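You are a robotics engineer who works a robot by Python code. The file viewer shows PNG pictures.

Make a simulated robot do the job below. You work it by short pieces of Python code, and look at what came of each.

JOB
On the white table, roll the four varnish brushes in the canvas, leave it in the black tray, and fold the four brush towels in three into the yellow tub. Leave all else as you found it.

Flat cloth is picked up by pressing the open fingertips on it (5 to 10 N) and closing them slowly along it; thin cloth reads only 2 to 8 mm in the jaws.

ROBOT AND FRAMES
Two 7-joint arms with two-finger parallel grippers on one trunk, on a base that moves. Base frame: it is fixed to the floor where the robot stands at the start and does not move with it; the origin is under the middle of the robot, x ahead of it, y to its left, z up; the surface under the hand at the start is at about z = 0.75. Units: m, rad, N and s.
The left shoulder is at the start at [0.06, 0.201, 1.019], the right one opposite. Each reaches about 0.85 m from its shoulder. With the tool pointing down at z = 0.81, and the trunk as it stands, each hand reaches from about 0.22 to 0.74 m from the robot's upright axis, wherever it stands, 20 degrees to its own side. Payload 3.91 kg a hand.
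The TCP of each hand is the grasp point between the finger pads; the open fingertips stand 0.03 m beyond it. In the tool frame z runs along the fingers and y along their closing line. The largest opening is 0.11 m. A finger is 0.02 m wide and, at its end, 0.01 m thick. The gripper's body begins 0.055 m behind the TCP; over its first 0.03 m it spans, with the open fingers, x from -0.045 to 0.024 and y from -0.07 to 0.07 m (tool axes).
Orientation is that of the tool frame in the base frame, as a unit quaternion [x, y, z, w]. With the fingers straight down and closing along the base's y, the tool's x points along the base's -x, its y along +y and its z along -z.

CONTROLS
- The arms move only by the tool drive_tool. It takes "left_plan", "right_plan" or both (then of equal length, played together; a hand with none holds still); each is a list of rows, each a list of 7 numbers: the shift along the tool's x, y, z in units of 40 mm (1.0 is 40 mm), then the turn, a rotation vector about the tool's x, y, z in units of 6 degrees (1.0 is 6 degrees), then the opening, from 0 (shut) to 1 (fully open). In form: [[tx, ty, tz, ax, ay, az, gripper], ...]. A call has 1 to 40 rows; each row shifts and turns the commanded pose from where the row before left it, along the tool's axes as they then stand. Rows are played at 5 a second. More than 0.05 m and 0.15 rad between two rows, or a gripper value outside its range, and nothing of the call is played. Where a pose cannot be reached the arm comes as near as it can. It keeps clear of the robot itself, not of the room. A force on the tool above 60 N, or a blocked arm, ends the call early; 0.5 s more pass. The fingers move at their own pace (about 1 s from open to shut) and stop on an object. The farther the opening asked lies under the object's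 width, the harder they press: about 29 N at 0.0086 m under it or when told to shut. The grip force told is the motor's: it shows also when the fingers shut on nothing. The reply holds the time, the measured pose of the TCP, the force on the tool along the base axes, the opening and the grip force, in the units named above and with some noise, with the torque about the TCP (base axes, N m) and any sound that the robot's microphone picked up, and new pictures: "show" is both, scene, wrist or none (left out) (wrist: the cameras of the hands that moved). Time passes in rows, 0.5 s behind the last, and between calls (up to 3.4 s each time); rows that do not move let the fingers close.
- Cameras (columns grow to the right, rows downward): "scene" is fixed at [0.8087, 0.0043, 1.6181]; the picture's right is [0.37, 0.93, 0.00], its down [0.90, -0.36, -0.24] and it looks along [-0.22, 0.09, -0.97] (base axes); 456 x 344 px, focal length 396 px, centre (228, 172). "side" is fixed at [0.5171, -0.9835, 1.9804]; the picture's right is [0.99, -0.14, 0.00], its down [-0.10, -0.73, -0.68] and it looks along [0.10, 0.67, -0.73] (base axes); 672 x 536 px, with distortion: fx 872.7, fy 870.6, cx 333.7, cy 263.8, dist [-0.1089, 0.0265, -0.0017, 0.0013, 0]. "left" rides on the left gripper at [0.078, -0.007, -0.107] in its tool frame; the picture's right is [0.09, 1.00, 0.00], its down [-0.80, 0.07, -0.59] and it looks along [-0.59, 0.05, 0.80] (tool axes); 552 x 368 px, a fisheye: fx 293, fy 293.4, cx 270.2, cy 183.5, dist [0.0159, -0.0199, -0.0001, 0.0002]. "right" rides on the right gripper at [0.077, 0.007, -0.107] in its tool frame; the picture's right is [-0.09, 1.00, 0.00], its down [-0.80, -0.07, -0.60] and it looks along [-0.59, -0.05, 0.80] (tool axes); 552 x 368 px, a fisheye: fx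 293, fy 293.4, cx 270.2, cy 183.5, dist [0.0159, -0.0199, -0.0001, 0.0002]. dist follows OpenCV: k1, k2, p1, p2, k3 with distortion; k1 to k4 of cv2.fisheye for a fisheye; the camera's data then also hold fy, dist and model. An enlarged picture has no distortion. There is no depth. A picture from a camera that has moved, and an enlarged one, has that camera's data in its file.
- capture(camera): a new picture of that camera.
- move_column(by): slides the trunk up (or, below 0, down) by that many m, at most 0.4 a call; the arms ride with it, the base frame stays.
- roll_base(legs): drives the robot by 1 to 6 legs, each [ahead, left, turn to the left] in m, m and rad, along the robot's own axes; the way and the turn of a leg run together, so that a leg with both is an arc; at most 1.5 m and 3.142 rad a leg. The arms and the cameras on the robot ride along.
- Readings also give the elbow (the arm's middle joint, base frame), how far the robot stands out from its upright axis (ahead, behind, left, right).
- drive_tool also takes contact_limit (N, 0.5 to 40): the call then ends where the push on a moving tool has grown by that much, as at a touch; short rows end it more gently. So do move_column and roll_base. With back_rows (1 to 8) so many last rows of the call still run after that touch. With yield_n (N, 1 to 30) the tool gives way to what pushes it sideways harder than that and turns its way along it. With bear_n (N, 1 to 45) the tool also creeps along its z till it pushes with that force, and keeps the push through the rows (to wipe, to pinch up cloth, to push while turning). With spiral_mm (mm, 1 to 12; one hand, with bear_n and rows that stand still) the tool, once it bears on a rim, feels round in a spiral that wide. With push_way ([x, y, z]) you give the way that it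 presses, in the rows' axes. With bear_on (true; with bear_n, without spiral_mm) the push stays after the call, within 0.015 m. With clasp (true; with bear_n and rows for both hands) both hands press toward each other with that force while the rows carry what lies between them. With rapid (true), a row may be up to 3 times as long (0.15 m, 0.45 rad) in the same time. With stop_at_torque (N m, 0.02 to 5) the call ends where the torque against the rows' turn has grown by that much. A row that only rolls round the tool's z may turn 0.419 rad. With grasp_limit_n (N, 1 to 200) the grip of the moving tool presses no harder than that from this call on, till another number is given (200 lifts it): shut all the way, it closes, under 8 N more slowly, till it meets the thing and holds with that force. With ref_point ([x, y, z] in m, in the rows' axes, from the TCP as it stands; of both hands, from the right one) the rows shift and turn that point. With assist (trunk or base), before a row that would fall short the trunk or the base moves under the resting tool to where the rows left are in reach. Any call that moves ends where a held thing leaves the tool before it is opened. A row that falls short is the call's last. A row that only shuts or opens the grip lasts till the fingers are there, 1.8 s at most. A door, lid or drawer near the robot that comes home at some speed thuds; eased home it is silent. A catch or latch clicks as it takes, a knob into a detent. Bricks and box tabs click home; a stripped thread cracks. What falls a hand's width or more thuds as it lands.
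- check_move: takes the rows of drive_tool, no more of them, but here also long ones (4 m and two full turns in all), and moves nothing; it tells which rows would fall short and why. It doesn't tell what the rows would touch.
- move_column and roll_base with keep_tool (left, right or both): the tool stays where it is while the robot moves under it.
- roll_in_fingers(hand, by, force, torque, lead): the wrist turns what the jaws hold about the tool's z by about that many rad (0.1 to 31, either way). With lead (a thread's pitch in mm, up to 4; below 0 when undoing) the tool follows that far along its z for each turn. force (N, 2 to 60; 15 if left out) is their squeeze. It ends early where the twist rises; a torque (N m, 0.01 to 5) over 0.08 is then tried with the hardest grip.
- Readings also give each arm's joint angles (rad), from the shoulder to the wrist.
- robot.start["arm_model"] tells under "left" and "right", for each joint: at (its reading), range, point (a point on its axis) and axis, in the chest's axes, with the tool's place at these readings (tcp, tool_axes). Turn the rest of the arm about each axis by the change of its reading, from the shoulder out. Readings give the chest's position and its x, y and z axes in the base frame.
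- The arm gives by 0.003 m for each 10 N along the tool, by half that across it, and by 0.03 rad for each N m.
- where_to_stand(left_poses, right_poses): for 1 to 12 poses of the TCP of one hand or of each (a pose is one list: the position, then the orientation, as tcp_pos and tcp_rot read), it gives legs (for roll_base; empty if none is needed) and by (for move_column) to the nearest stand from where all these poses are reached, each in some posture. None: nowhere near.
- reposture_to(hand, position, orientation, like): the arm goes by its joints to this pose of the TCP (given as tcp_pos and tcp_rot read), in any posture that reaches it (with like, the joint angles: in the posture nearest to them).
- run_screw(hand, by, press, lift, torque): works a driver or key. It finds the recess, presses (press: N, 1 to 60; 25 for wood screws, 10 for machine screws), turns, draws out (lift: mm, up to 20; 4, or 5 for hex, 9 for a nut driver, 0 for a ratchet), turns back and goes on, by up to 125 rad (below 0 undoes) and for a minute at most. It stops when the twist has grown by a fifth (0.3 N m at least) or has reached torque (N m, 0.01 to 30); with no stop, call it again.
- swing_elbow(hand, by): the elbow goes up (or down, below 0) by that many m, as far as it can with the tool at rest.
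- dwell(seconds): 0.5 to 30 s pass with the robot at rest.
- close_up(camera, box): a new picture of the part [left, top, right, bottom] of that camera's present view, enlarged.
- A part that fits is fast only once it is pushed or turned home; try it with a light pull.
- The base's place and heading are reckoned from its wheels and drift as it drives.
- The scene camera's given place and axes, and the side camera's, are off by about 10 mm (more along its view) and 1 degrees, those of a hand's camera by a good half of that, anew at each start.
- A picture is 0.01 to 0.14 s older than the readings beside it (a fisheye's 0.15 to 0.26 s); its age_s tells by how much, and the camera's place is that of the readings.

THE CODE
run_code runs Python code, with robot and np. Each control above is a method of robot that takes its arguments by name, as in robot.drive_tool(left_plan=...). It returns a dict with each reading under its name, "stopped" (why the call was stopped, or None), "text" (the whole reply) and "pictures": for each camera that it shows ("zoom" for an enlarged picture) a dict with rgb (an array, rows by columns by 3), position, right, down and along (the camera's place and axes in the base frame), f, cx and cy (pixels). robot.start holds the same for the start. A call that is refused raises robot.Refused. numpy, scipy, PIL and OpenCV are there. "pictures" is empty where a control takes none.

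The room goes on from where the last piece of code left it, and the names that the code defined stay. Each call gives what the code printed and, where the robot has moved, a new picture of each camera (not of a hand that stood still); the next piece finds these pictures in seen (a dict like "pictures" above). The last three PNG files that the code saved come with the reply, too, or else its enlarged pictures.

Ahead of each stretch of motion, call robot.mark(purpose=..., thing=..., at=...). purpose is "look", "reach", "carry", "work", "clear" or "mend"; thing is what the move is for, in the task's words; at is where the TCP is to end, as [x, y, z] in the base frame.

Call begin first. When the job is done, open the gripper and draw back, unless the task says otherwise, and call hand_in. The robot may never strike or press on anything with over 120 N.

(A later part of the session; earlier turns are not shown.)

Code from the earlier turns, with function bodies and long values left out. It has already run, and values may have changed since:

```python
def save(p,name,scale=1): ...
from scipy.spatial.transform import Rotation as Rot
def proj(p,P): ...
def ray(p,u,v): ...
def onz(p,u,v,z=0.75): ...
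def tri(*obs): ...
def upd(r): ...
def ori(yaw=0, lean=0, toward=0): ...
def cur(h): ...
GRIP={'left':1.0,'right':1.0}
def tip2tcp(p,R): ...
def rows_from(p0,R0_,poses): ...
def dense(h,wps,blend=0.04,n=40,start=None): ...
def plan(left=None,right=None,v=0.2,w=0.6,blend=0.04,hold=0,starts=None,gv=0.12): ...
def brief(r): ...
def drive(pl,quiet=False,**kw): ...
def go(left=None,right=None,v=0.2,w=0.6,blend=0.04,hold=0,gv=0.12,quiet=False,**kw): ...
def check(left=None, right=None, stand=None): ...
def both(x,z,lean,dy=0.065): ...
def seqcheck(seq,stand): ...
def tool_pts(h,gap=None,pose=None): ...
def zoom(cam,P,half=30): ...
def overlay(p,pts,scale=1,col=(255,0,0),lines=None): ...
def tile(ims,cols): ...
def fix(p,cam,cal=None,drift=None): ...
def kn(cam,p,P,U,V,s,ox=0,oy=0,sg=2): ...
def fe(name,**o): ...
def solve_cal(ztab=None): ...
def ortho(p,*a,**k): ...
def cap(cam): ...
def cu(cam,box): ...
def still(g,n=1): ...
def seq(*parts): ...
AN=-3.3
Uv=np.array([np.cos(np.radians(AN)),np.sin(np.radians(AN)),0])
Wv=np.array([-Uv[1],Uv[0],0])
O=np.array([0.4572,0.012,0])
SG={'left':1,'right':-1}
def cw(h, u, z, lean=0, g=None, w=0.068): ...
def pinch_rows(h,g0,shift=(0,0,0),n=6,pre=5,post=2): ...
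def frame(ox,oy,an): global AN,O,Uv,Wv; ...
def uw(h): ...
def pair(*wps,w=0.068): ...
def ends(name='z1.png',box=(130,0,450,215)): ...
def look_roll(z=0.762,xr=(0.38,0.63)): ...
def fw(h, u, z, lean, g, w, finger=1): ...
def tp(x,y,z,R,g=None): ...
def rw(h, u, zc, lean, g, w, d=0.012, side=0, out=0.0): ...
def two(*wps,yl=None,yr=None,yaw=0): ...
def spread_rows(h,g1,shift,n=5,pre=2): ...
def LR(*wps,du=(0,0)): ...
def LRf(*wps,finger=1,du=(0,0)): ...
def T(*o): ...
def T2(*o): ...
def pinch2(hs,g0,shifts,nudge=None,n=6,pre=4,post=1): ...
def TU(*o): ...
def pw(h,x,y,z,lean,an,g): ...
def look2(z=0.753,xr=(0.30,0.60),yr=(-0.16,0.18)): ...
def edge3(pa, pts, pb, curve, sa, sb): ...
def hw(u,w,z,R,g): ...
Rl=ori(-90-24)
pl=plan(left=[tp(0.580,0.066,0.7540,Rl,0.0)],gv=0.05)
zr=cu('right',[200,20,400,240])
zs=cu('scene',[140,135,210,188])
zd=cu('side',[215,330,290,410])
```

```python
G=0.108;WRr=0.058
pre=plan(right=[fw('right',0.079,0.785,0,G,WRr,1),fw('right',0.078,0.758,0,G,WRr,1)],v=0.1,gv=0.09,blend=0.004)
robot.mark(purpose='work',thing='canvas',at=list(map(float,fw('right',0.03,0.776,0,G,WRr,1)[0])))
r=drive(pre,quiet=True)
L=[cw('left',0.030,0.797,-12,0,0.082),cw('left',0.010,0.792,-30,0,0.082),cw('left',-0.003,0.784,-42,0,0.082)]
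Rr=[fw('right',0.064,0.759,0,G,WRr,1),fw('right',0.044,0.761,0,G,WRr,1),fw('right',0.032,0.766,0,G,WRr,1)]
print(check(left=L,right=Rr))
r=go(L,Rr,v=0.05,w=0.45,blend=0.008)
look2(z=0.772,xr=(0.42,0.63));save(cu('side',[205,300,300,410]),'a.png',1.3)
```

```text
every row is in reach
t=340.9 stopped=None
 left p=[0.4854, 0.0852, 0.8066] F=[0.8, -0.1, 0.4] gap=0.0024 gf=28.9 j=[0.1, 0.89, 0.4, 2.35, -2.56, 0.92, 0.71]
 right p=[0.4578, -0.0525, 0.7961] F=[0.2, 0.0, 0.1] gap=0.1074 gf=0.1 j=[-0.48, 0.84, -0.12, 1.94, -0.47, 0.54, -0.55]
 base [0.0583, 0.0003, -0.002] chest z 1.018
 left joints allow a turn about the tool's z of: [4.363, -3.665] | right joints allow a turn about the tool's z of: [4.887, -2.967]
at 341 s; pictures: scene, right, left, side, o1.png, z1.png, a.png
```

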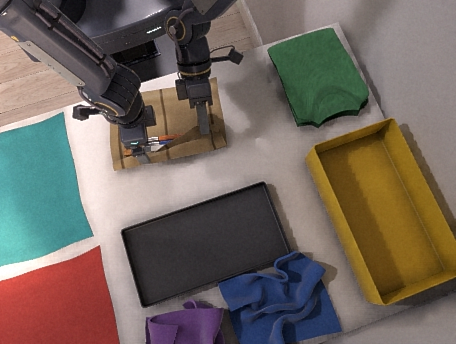

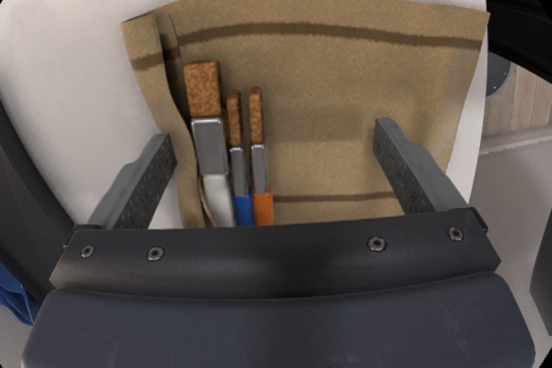

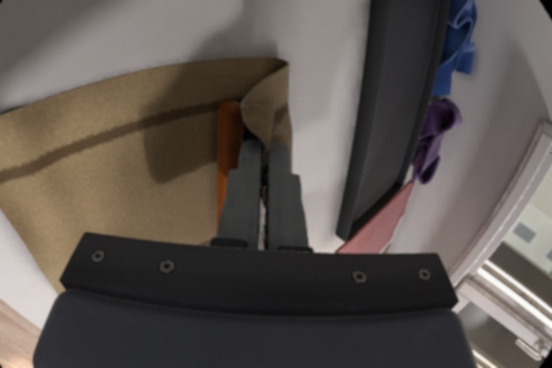

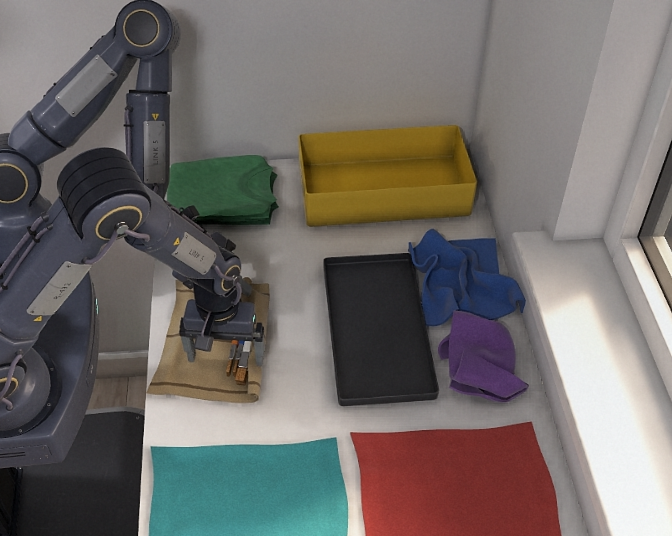

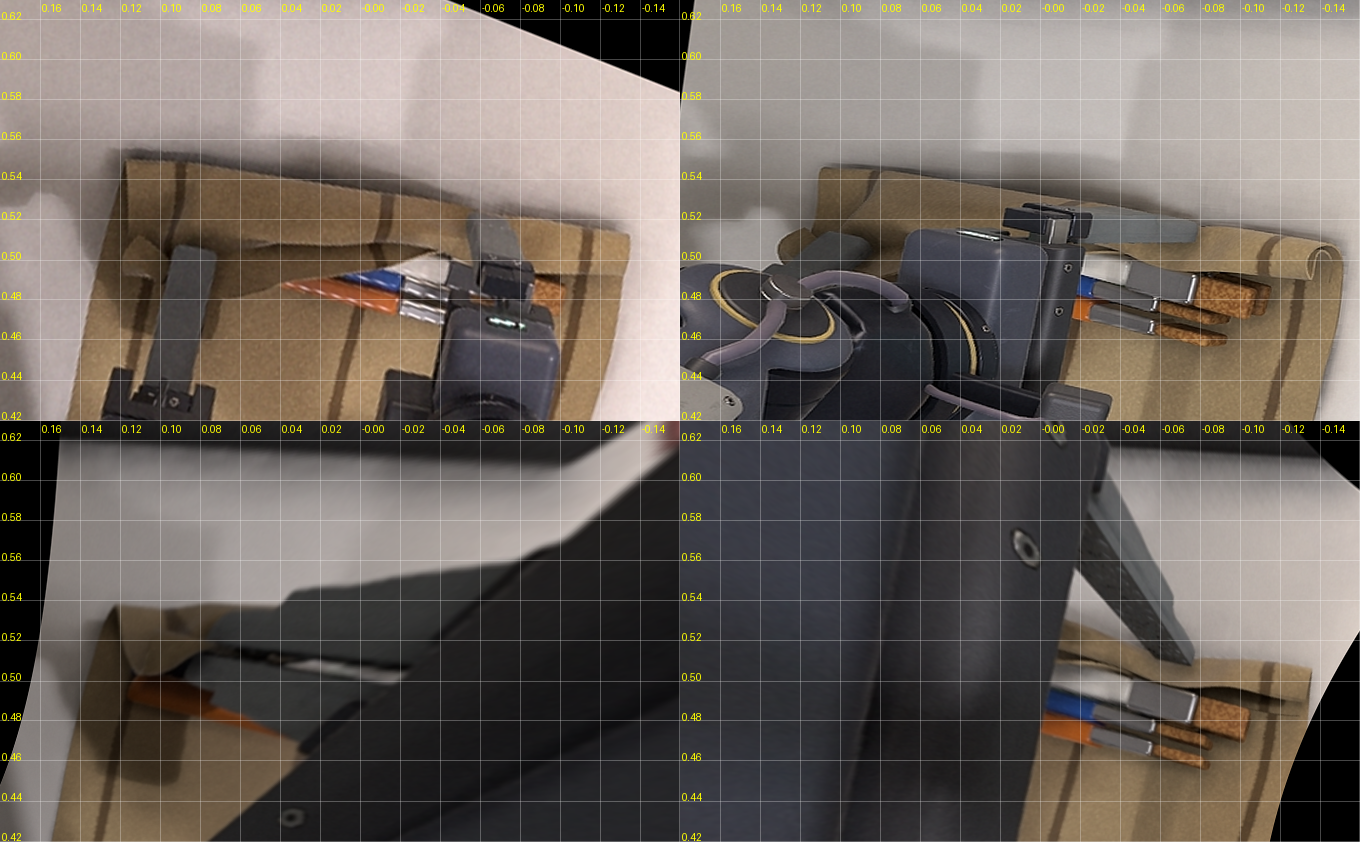

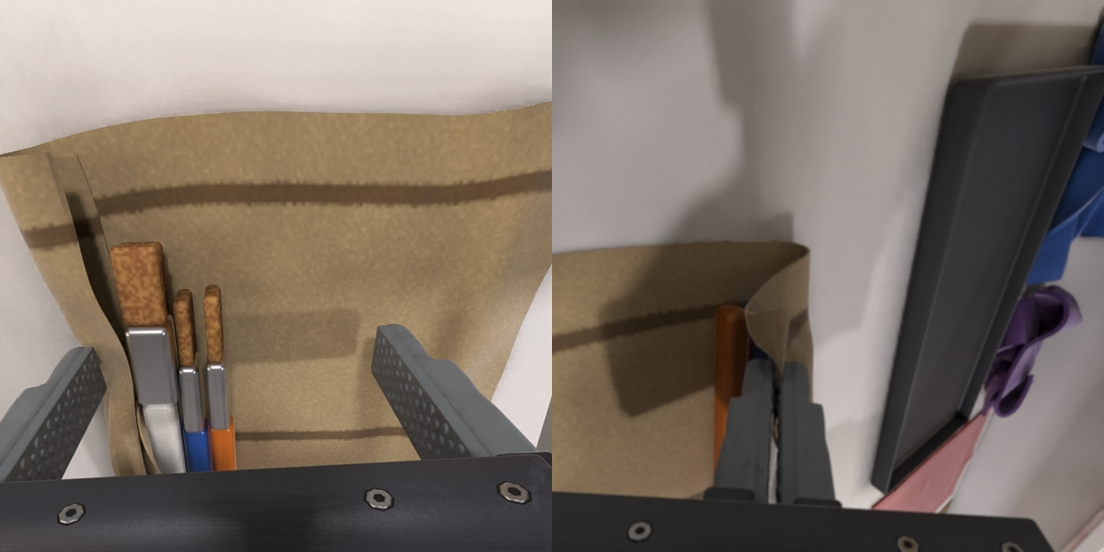

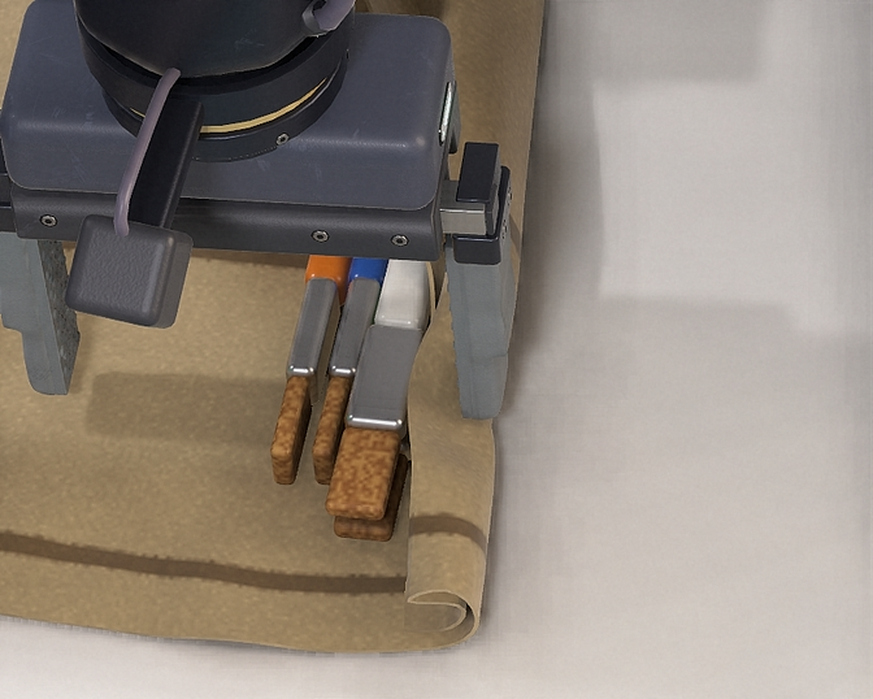

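```python
Rr=[fw('right',0.028,0.773,0,G,WRr,1),fw('right',0.022,0.7765,0,G,WRr,1),fw('right',0.004,0.7765,0,G,WRr,1)]
robot.mark(purpose='work',thing='canvas',at=list(map(float,Rr[-1][0])))
r=go(right=Rr,v=0.035,blend=0.003,contact_limit=3)
look2(z=0.775,xr=(0.42,0.60));save(cu('side',[205,300,300,410]),'a.png',1.3)
```

```text
t=342.8 stopped=None
 left p=[0.4856, 0.0851, 0.8067] F=[0.4, 0.0, 0.5] gap=0.0024 gf=29.3 j=[0.1, 0.89, 0.4, 2.34, -2.55, 0.92, 0.7]
 right p=[0.4301, -0.0456, 0.807] F=[0.4, 0.0, 0.1] gap=0.1074 gf=0.6 j=[-0.54, 0.8, -0.12, 2.02, -0.46, 0.53, -0.49]
 base [0.0583, 0.0003, -0.002] chest z 1.018
 right joints allow a turn about the tool's z of: [4.887, -3.142]
at 343 s; pictures: scene, right, side, o1.png, z1.png, a.png
```

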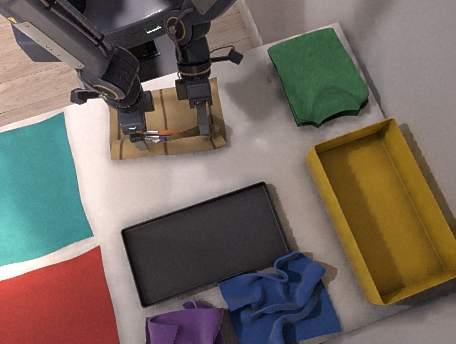

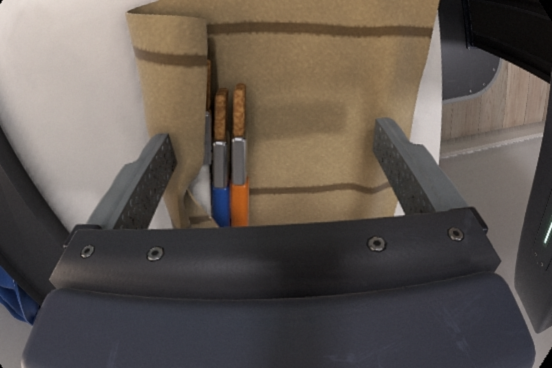

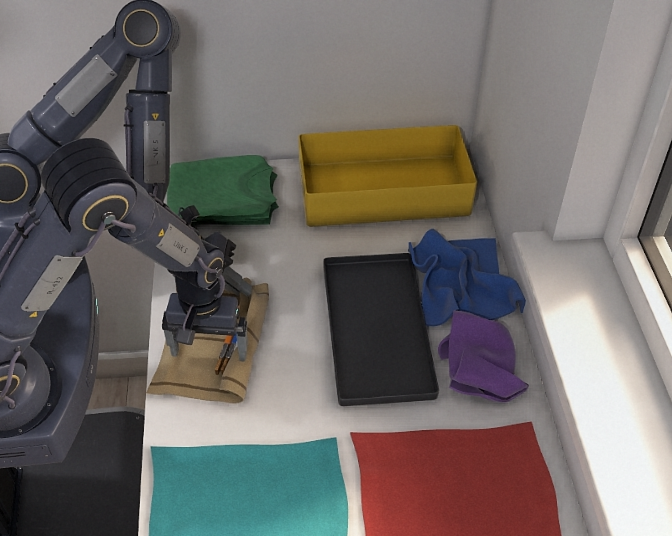

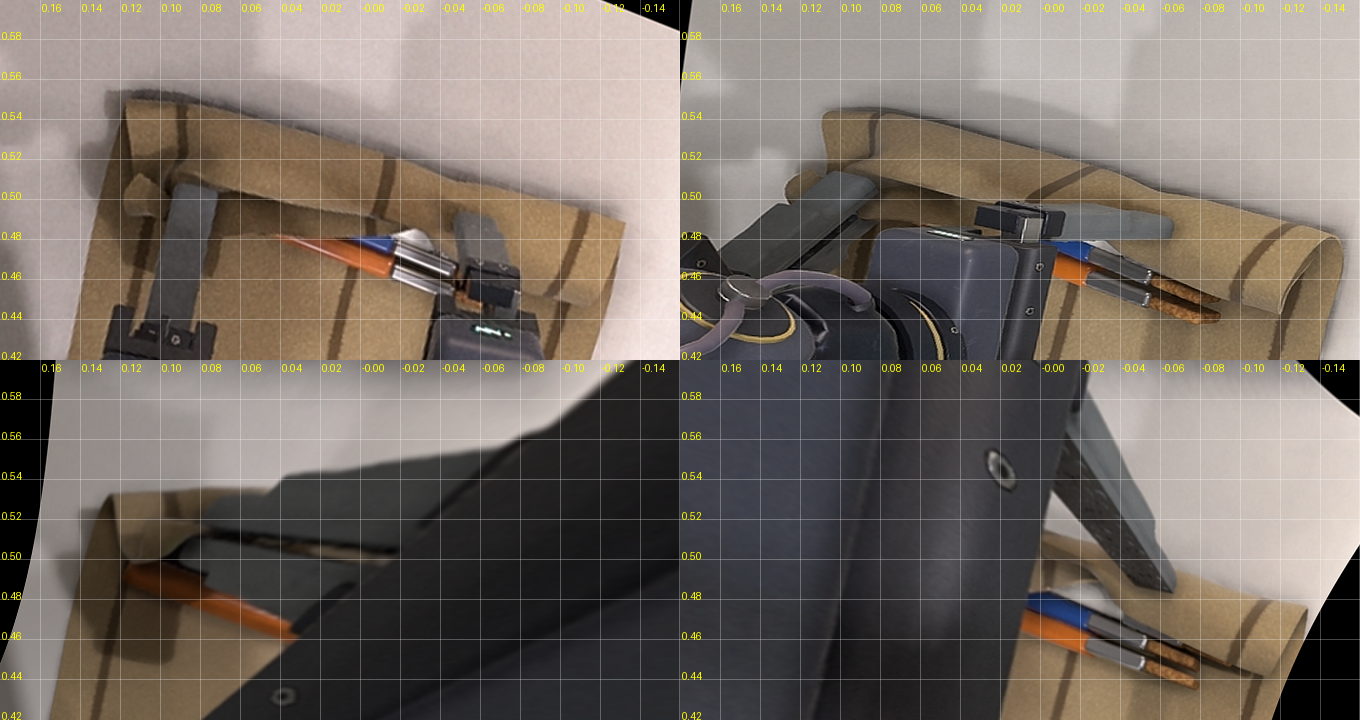

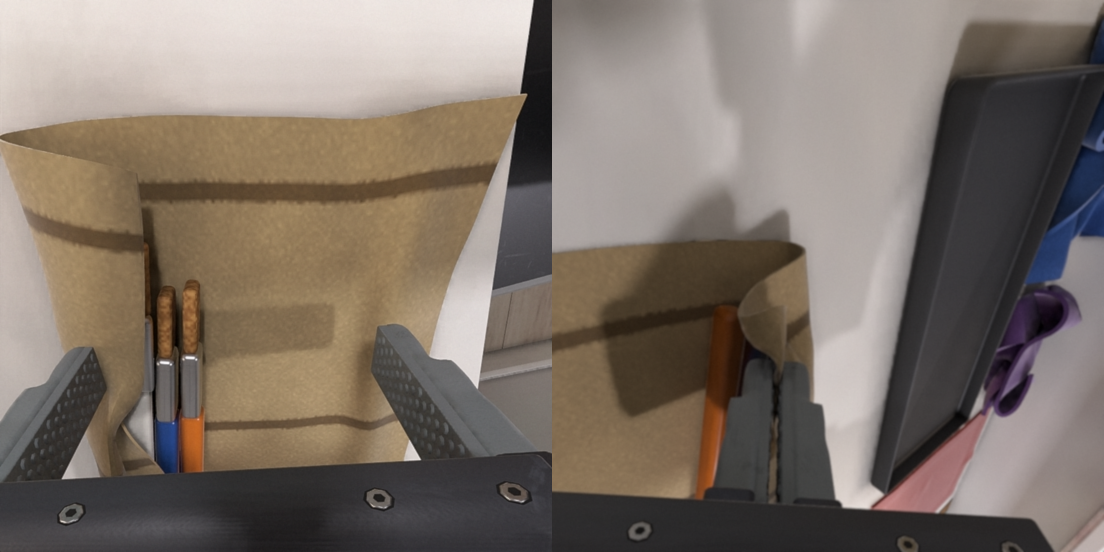

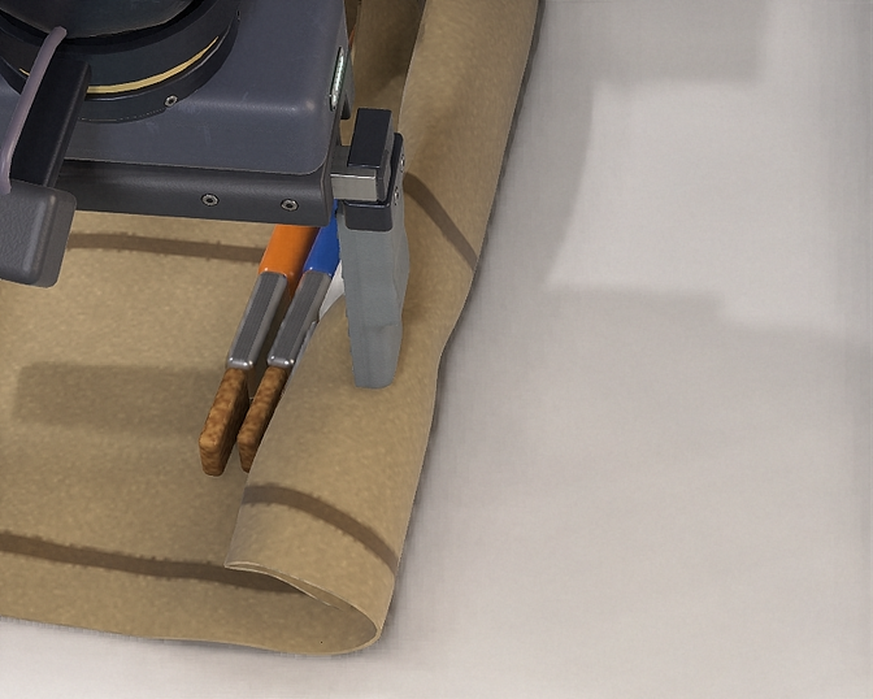

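```python
WRr=0.036
Rr=[fw('right',0.008,0.787,0,G,0.056,1),fw('right',0.038,0.787,0,0.085,WRr,1),fw('right',0.038,0.7550,0,0.080,WRr,1),fw('right',0.027,0.7550,0,0.045,WRr,1)]
print(check(right=Rr))
robot.mark(purpose='mend',thing='varnish brushes',at=list(map(float,Rr[-1][0])))
r=go(right=Rr,v=[0.06,0.1,0.06,0.03],blend=[0.004,0.004,0.001],gv=0.03,hold=1)
look2(z=0.772,xr=(0.42,0.60));save(cu('side',[205,300,300,410]),'a.png',1.3)
```

```text
every row is in reach
t=346.6 stopped=None
 left p=[0.4856, 0.0851, 0.8067] F=[0.4, -0.1, 0.4] gap=0.0024 gf=29.5 j=[0.1, 0.89, 0.4, 2.35, -2.55, 0.92, 0.7]
 right p=[0.4884, -0.0362, 0.7844] F=[0.0, -0.1, 0.4] gap=0.0448 gf=0.1 j=[-0.45, 0.93, -0.09, 1.8, -0.45, 0.6, -0.58]
 base [0.0583, 0.0003, -0.002] chest z 1.018
 right joints allow a turn about the tool's z of: [4.887, -2.967]
at 347 s; pictures: scene, right, side, o1.png, z1.png, a.png
```

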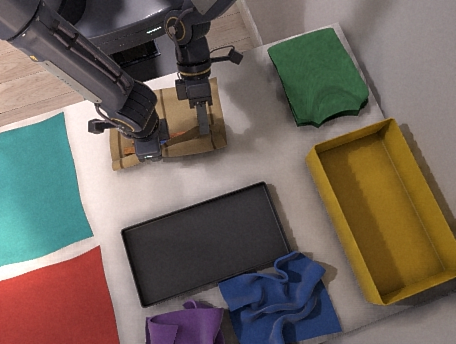

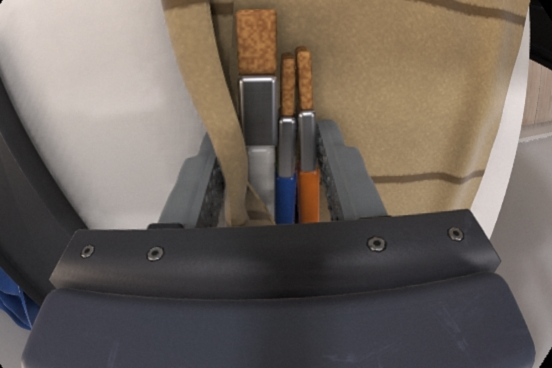

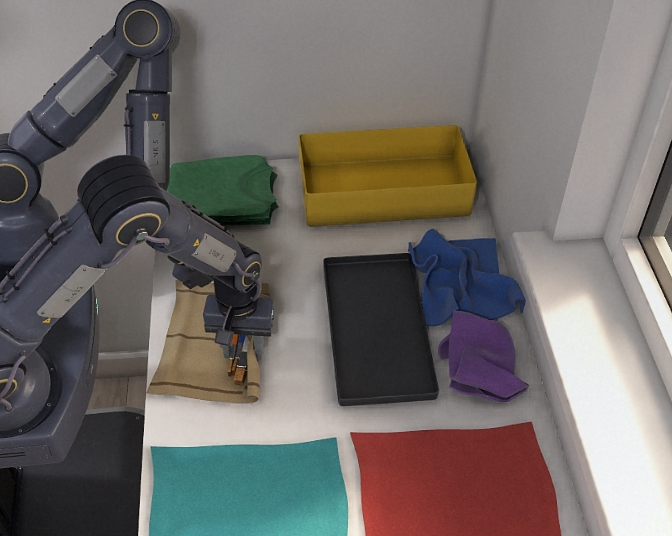

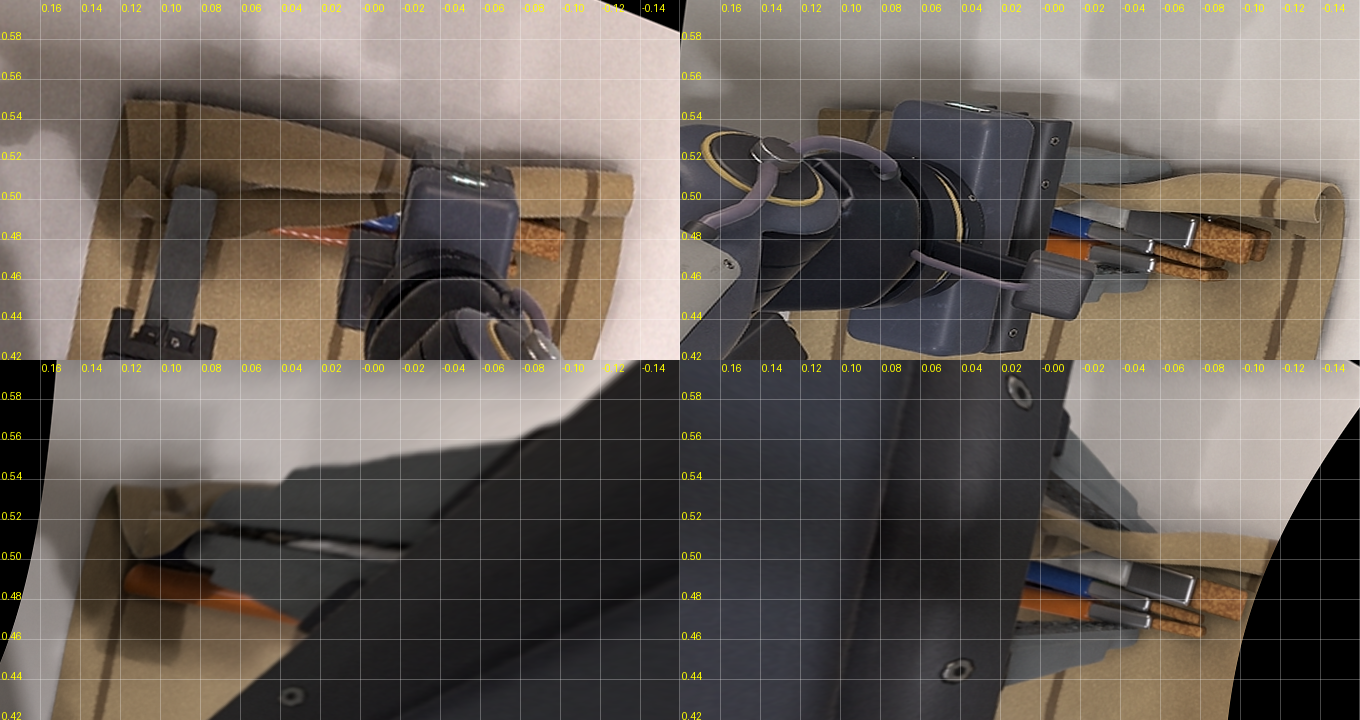

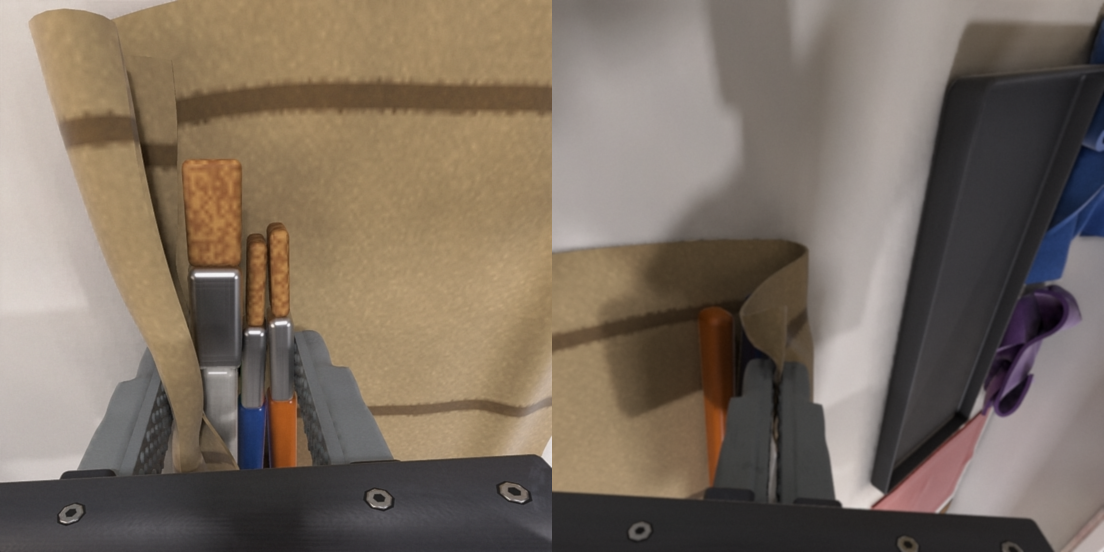

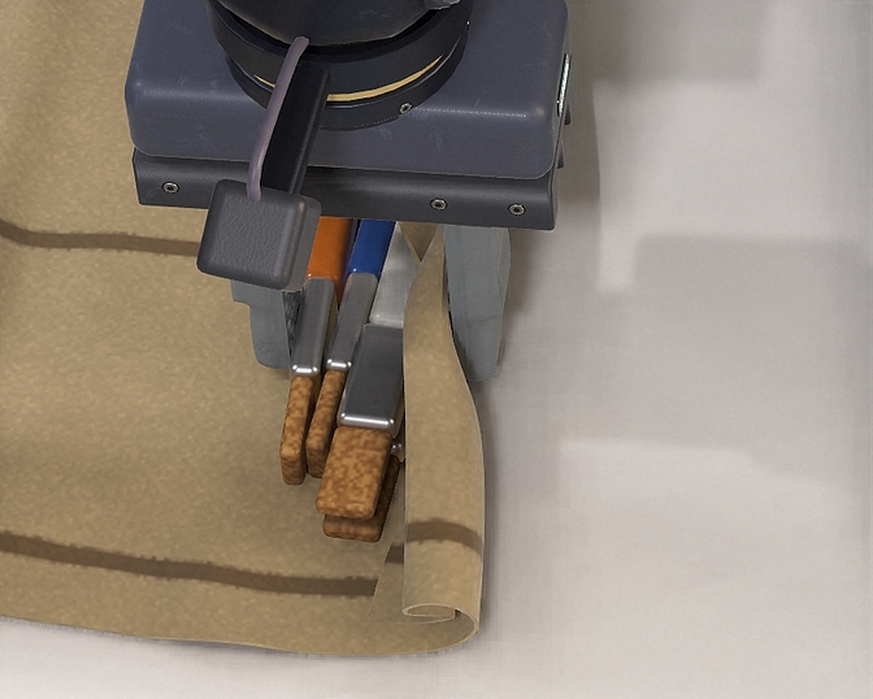

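```python
Rr=[fw('right',0.032,0.756,0,0.058,WRr,1),fw('right',0.034,0.795,0,0.06,WRr,1),cw('right',0.005,0.812,0,0.05,0.032)]
print(check(right=Rr))
robot.mark(purpose='reach',thing='canvas',at=list(map(float,Rr[-1][0])))
r=go(right=Rr,v=[0.04,0.08,0.08],blend=[0.001,0.006],gv=0.03)
zr=cu('right',[180,60,380,240]);zs=cu('scene',[130,110,220,178]);zd=cu('side',[205,275,290,380])
save(zr,'a.png',1.5);save(zs,'b.png',2);save(zd,'c.png',1.5)
```

```text
every row is in reach
t=348.8 stopped=None
 left p=[0.4856, 0.0851, 0.8067] F=[0.9, -0.2, 0.4] gap=0.0024 gf=29.3 j=[0.1, 0.89, 0.4, 2.34, -2.55, 0.92, 0.7]
 right p=[0.4885, -0.032, 0.8425] F=[0.3, 0.0, -0.2] gap=0.0526 gf=0.1 j=[-0.48, 0.79, -0.06, 1.8, -0.42, 0.74, -0.59]
 base [0.0583, 0.0003, -0.002] chest z 1.018
 right joints allow a turn about the tool's z of: [4.712, -2.793]
at 349 s; pictures: scene, right, side, a.png, b.png, c.png
```

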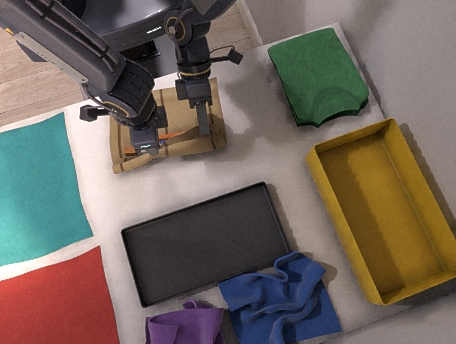

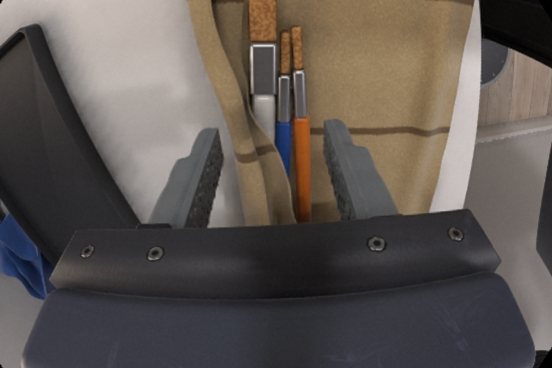

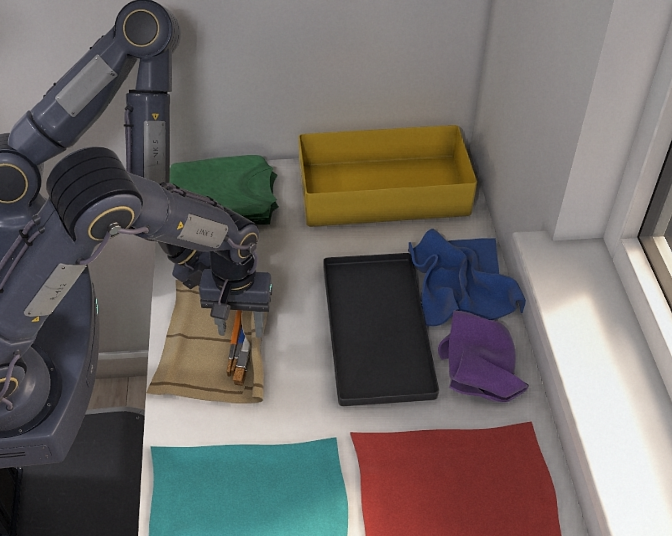

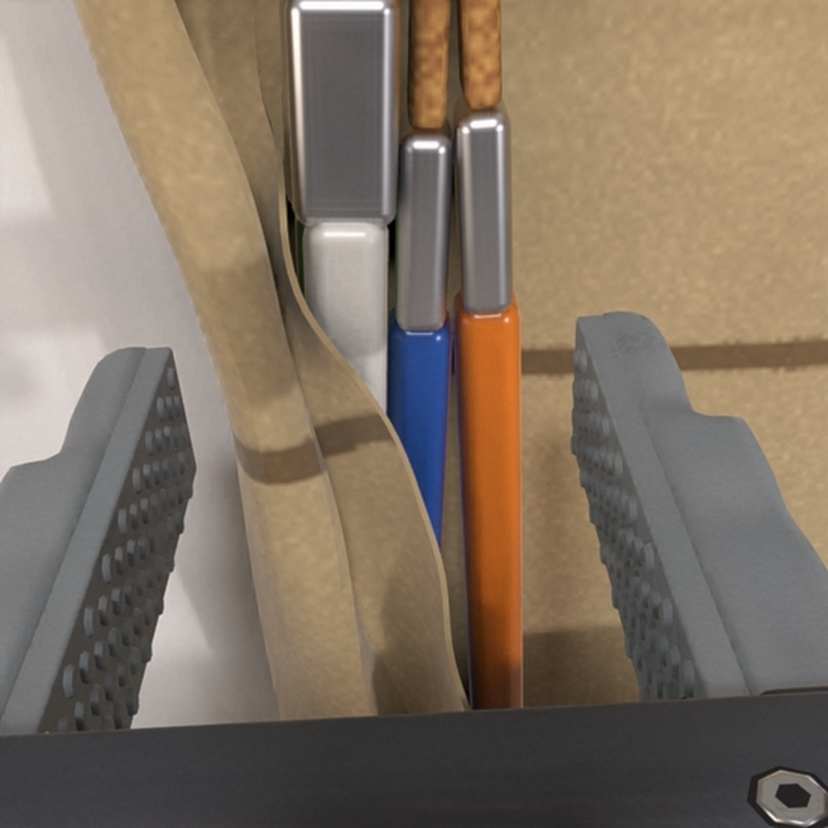

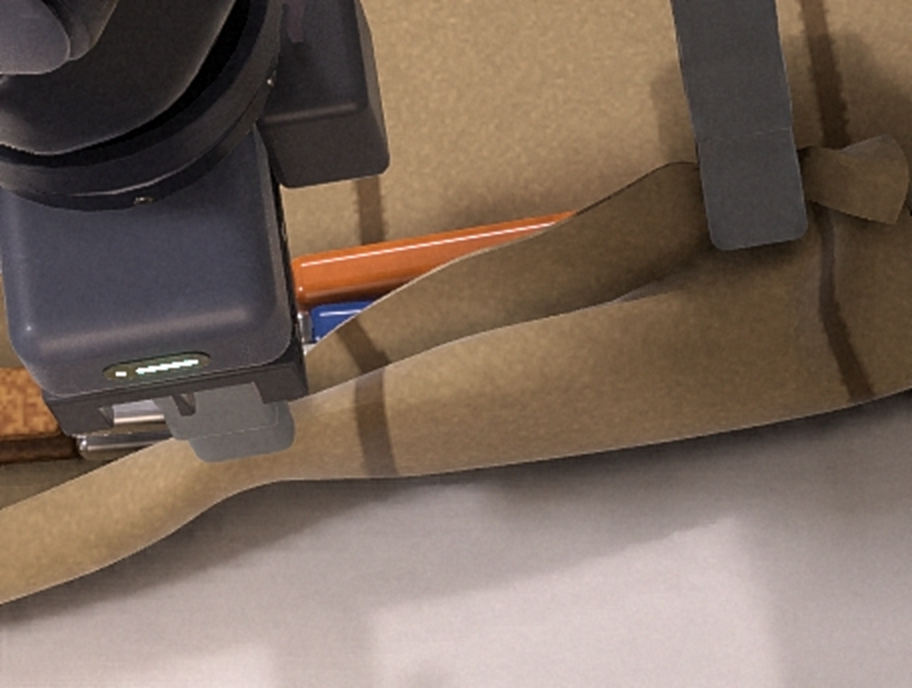

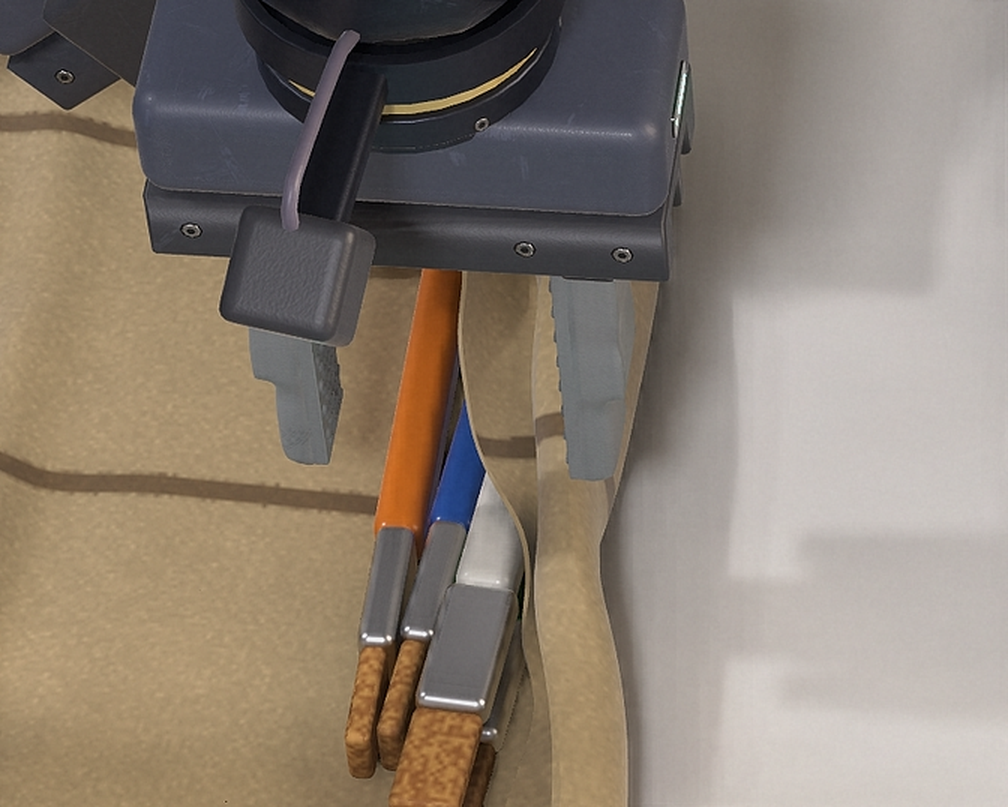

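```python
print('edge M',TU((zr,388,425,1.5),(zs,358,322,2),(zd,478,447,1.5)));print('ridge M',TU((zr,318,452,1.5),(zs,370,380,2),(zd,536,425,1.5)))
edge3(zs,[(400,292),(450,263),(500,243),(560,220)],zr,[(388,425),(415,480),(437,560),(448,640),(468,710)],2,1.5)
edge3(zd,[(497,490),(520,530),(528,570),(525,620)],zr,[(388,425),(345,360),(305,305),(286,240),(278,150)],1.5,1.5)
print('orange',TU((zr,486,312,1.5),(zd,397,527,1.5)),'blue',TU((zr,421,328,1.5),(zd,447,522,1.5)),'white',TU((zr,345,222,1.5),(zd,485,587,1.5)))
```

```text
edge M (array([ 0.0044, -0.008 ,  0.7792]), [6.2, 2.1, 2.4])
ridge M (array([ 0.0181, -0.0061,  0.7843]), [4.1, 2.4, 4.7])
[0.0009 0.0032 0.7862] [0.0, 0.1]
[-0.0014  0.0153  0.7928] [0.0, 0.0]
[-0.0025  0.0269  0.7973] [0.0, 0.0]
[-0.005   0.0405  0.7987] [0.0, 0.1]
[ 0.0126 -0.0321  0.7946] [0.0, 0.0]
[ 0.0173 -0.0344  0.7833] [0.0, 0.0]
[ 0.0194 -0.04    0.776 ] [0.0, 0.0]
[ 0.0199 -0.0504  0.7711] [0.0, 0.0]
orange (array([-0.0129, -0.0242,  0.7689]), [2.8, 2.1]) blue (array([-0.0015, -0.0229,  0.7704]), [2.7, 2.0]) white (array([ 0.01  , -0.0431,  0.773 ]), [1.0, 0.7])
at 349 s; pictures: none, as the robot has not moved
```

```python
def sw(h,u,w,z,lean,side,g):
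    # fingertips' middle at (u,w,z); lean along u, side lean outward
    R=Rot.from_rotvec(Uv*np.radians(-SG[h]*side))*ori(-90*SG[h]+AN,lean,AN)
    return (tip2tcp(O+u*Uv+w*Wv+[0,0,z],R),R,g)
t=sw('right',0,0.01,0.781,0,25,0.026);print(t[0],t[1].apply([0,0,1]))
Rr=[sw('right',0.0,0.006,0.806,0,25,0.028),sw('right',-0.001,0.010,0.781,0,25,0.026),sw('right',-0.001,0.010,0.781,0,25,0.0)]
print(check(right=Rr))
robot.mark(purpose='reach',thing='canvas',at=list(map(float,Rr[-1][0])))
r=go(right=Rr[:2],v=[0.1,0.05],blend=0.004,gv=0.05)
save(cu('right',[180,60,380,240]),'a.png',1.3);save(cu('scene',[130,110,220,178]),'b.png',2);save(cu('side',[205,275,290,380]),'c.png',1.3)
```

```text
[ 0.4904431  -0.00262002  0.80818923] [ 0.08786728  0.41338304 -0.90630779]
every row is in reach
t=350.8 stopped=None
 left p=[0.4856, 0.085, 0.8068] F=[0.8, -0.3, 0.3] gap=0.0024 gf=29.1 j=[0.1, 0.89, 0.4, 2.35, -2.56, 0.92, 0.7]
 right p=[0.4898, -0.0028, 0.8084] F=[-0.6, 0.4, 1.6] gap=0.0268 gf=0.1 j=[-0.12, 0.83, 0.19, 1.94, -0.3, 0.28, -0.85]
 base [0.0583, 0.0003, -0.002] chest z 1.018
 right joints allow a turn about the tool's z of: [5.061, -2.967]
at 351 s; pictures: scene, right, side, a.png, b.png, c.png
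```

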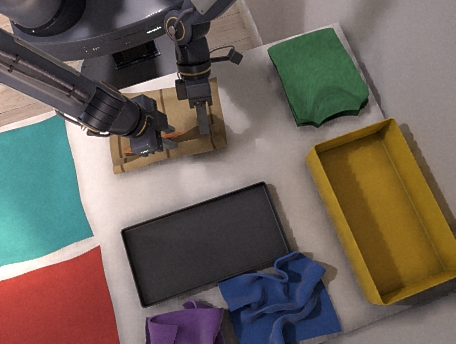

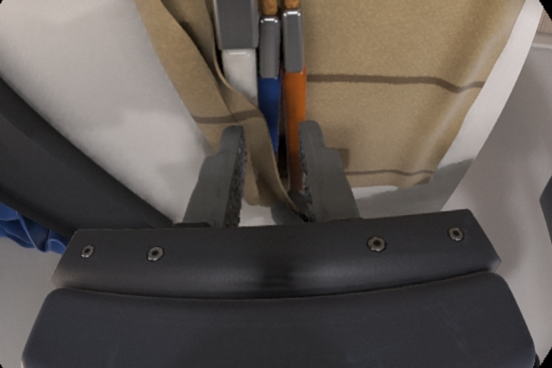

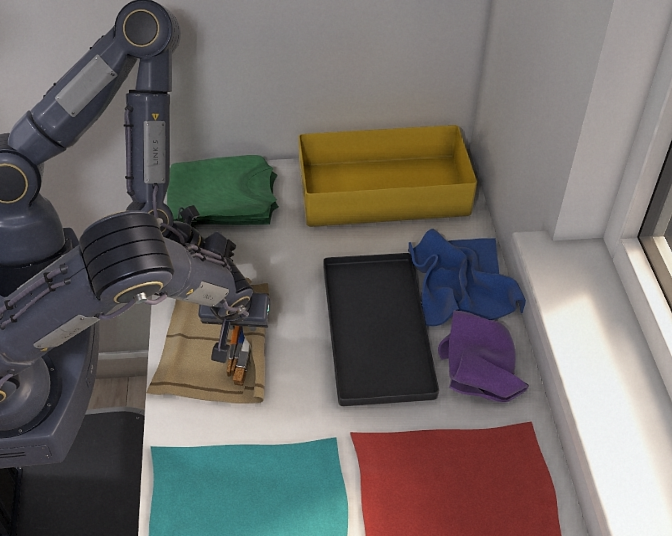

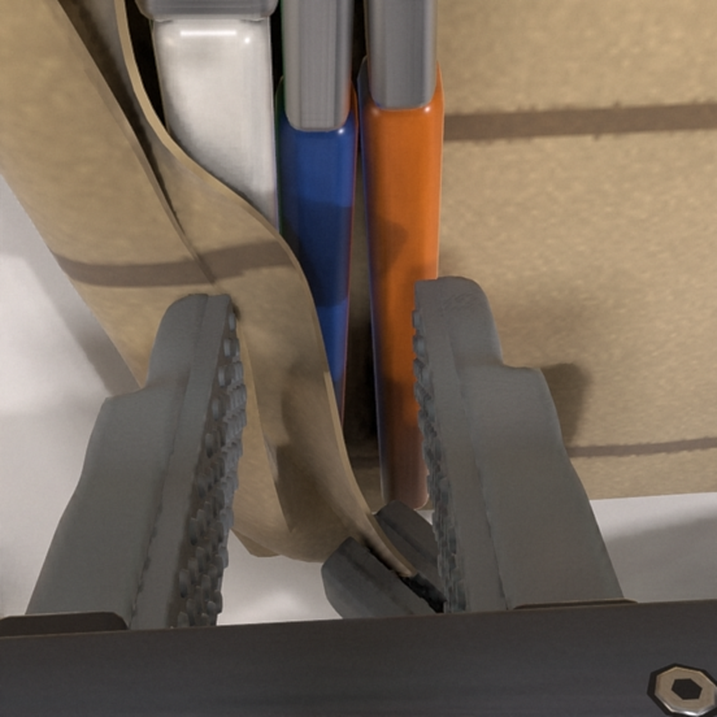

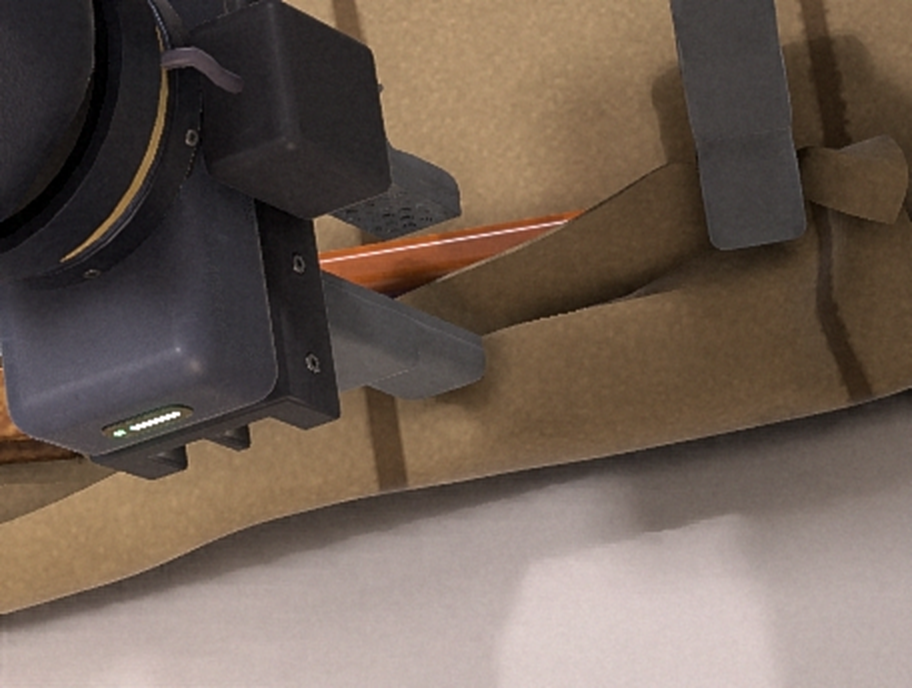

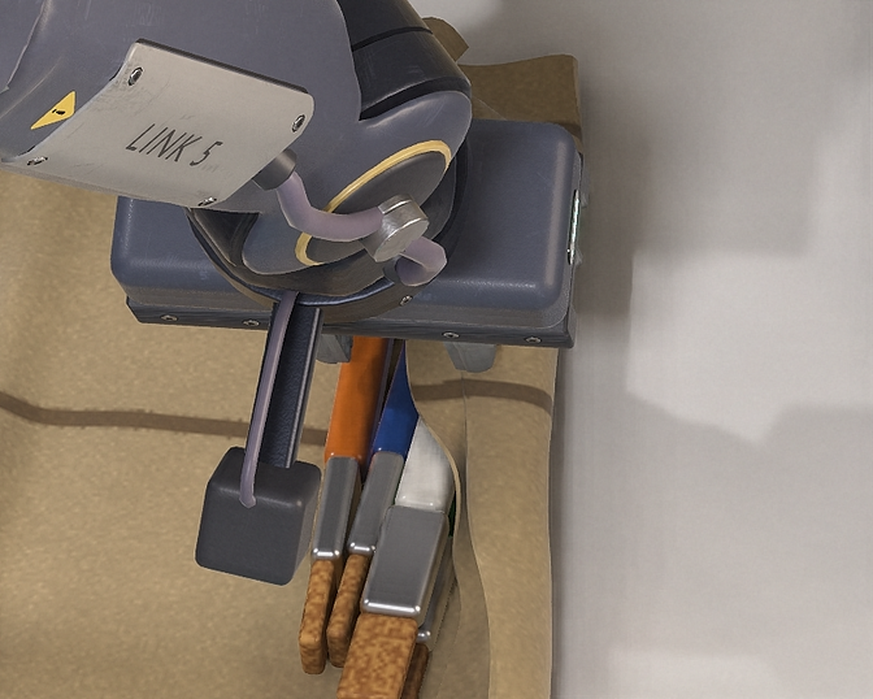

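```python
robot.mark(purpose='work',thing='canvas',at=list(map(float,sw('right',0.011,0.010,0.781,0,25,0)[0])))
pl=plan(right=[sw('right',0.011,0.010,0.7812,0,25,0.0)],gv=0.04);pl['right_plan']+=still(0,2)
r=drive(pl);GRIP['right']=0
save(cu('right',[180,60,380,240]),'a.png',1.3)
```

```text
t=352.4 stopped=None
 left p=[0.4857, 0.0849, 0.8066] F=[1.1, -0.9, 0.3] gap=0.0024 gf=29.3 j=[0.1, 0.89, 0.4, 2.34, -2.55, 0.92, 0.7]
 right p=[0.5014, -0.0048, 0.8075] F=[-0.7, 0.9, 0.6] gap=0.0018 gf=29.1 j=[-0.1, 0.85, 0.2, 1.9, -0.3, 0.31, -0.86]
 base [0.0583, 0.0003, -0.002] chest z 1.018
 right joints allow a turn about the tool's z of: [5.061, -2.793]
at 352 s; pictures: scene, right, side, a.png
```

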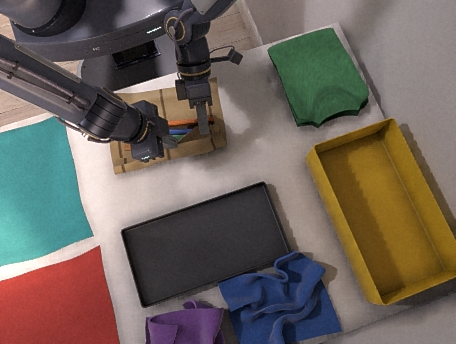

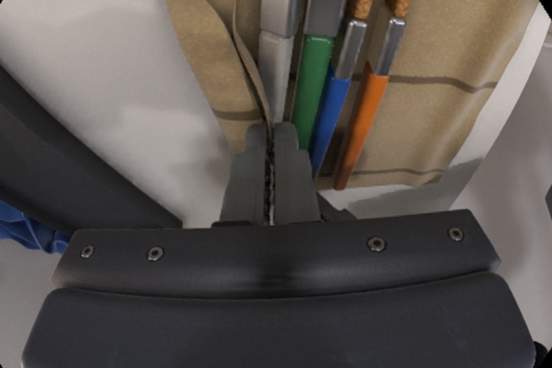

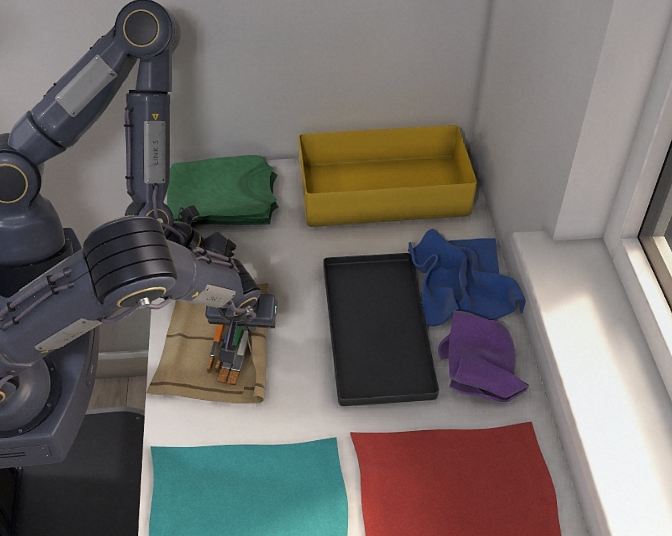

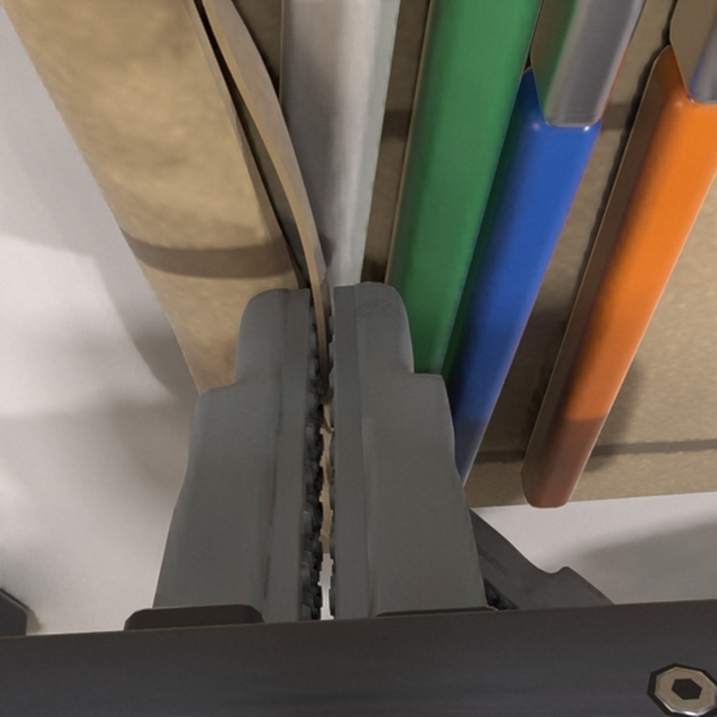

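```python
L=[cw('left',-0.003,0.786,-42,0.02,0.084),cw('left',-0.020,0.805,-30,0.04,0.10),cw('left',-0.02,0.815,-10,0.05,0.12)]
Rr=[sw('right',0.012,0.010,0.783,0,25,0),sw('right',0.025,0.008,0.805,0,18,0),sw('right',0.036,0.006,0.826,0,15,0)]
print(check(left=L,right=Rr))
robot.mark(purpose='mend',thing='canvas',at=list(map(float,Rr[-1][0])))
r=go(L,Rr,v=0.06,blend=0.006,gv=0.05)
look2(z=0.762,xr=(0.40,0.60));save(cu('side',[190,275,300,410]),'a.png',1.3)
```

```text
every row is in reach
t=354.6 stopped=None
 left p=[0.4918, 0.1227, 0.8443] F=[0.1, -0.6, 0.1] gap=0.0484 gf=0.1 j=[0.04, 0.64, 0.33, 2.03, -1.02, 0.64, -0.72]
 right p=[0.5249, -0.0088, 0.8554] F=[-0.1, 0.1, 0.3] gap=0.0018 gf=17.4 j=[-0.29, 0.78, 0.09, 1.75, -0.3, 0.61, -0.78]
 base [0.0583, 0.0003, -0.002] chest z 1.018
 left joints allow a turn about the tool's z of: [2.443, -5.585] | right joints allow a turn about the tool's z of: [4.887, -2.793]
at 355 s; pictures: scene, right, left, side, o1.png, z1.png, a.png
```

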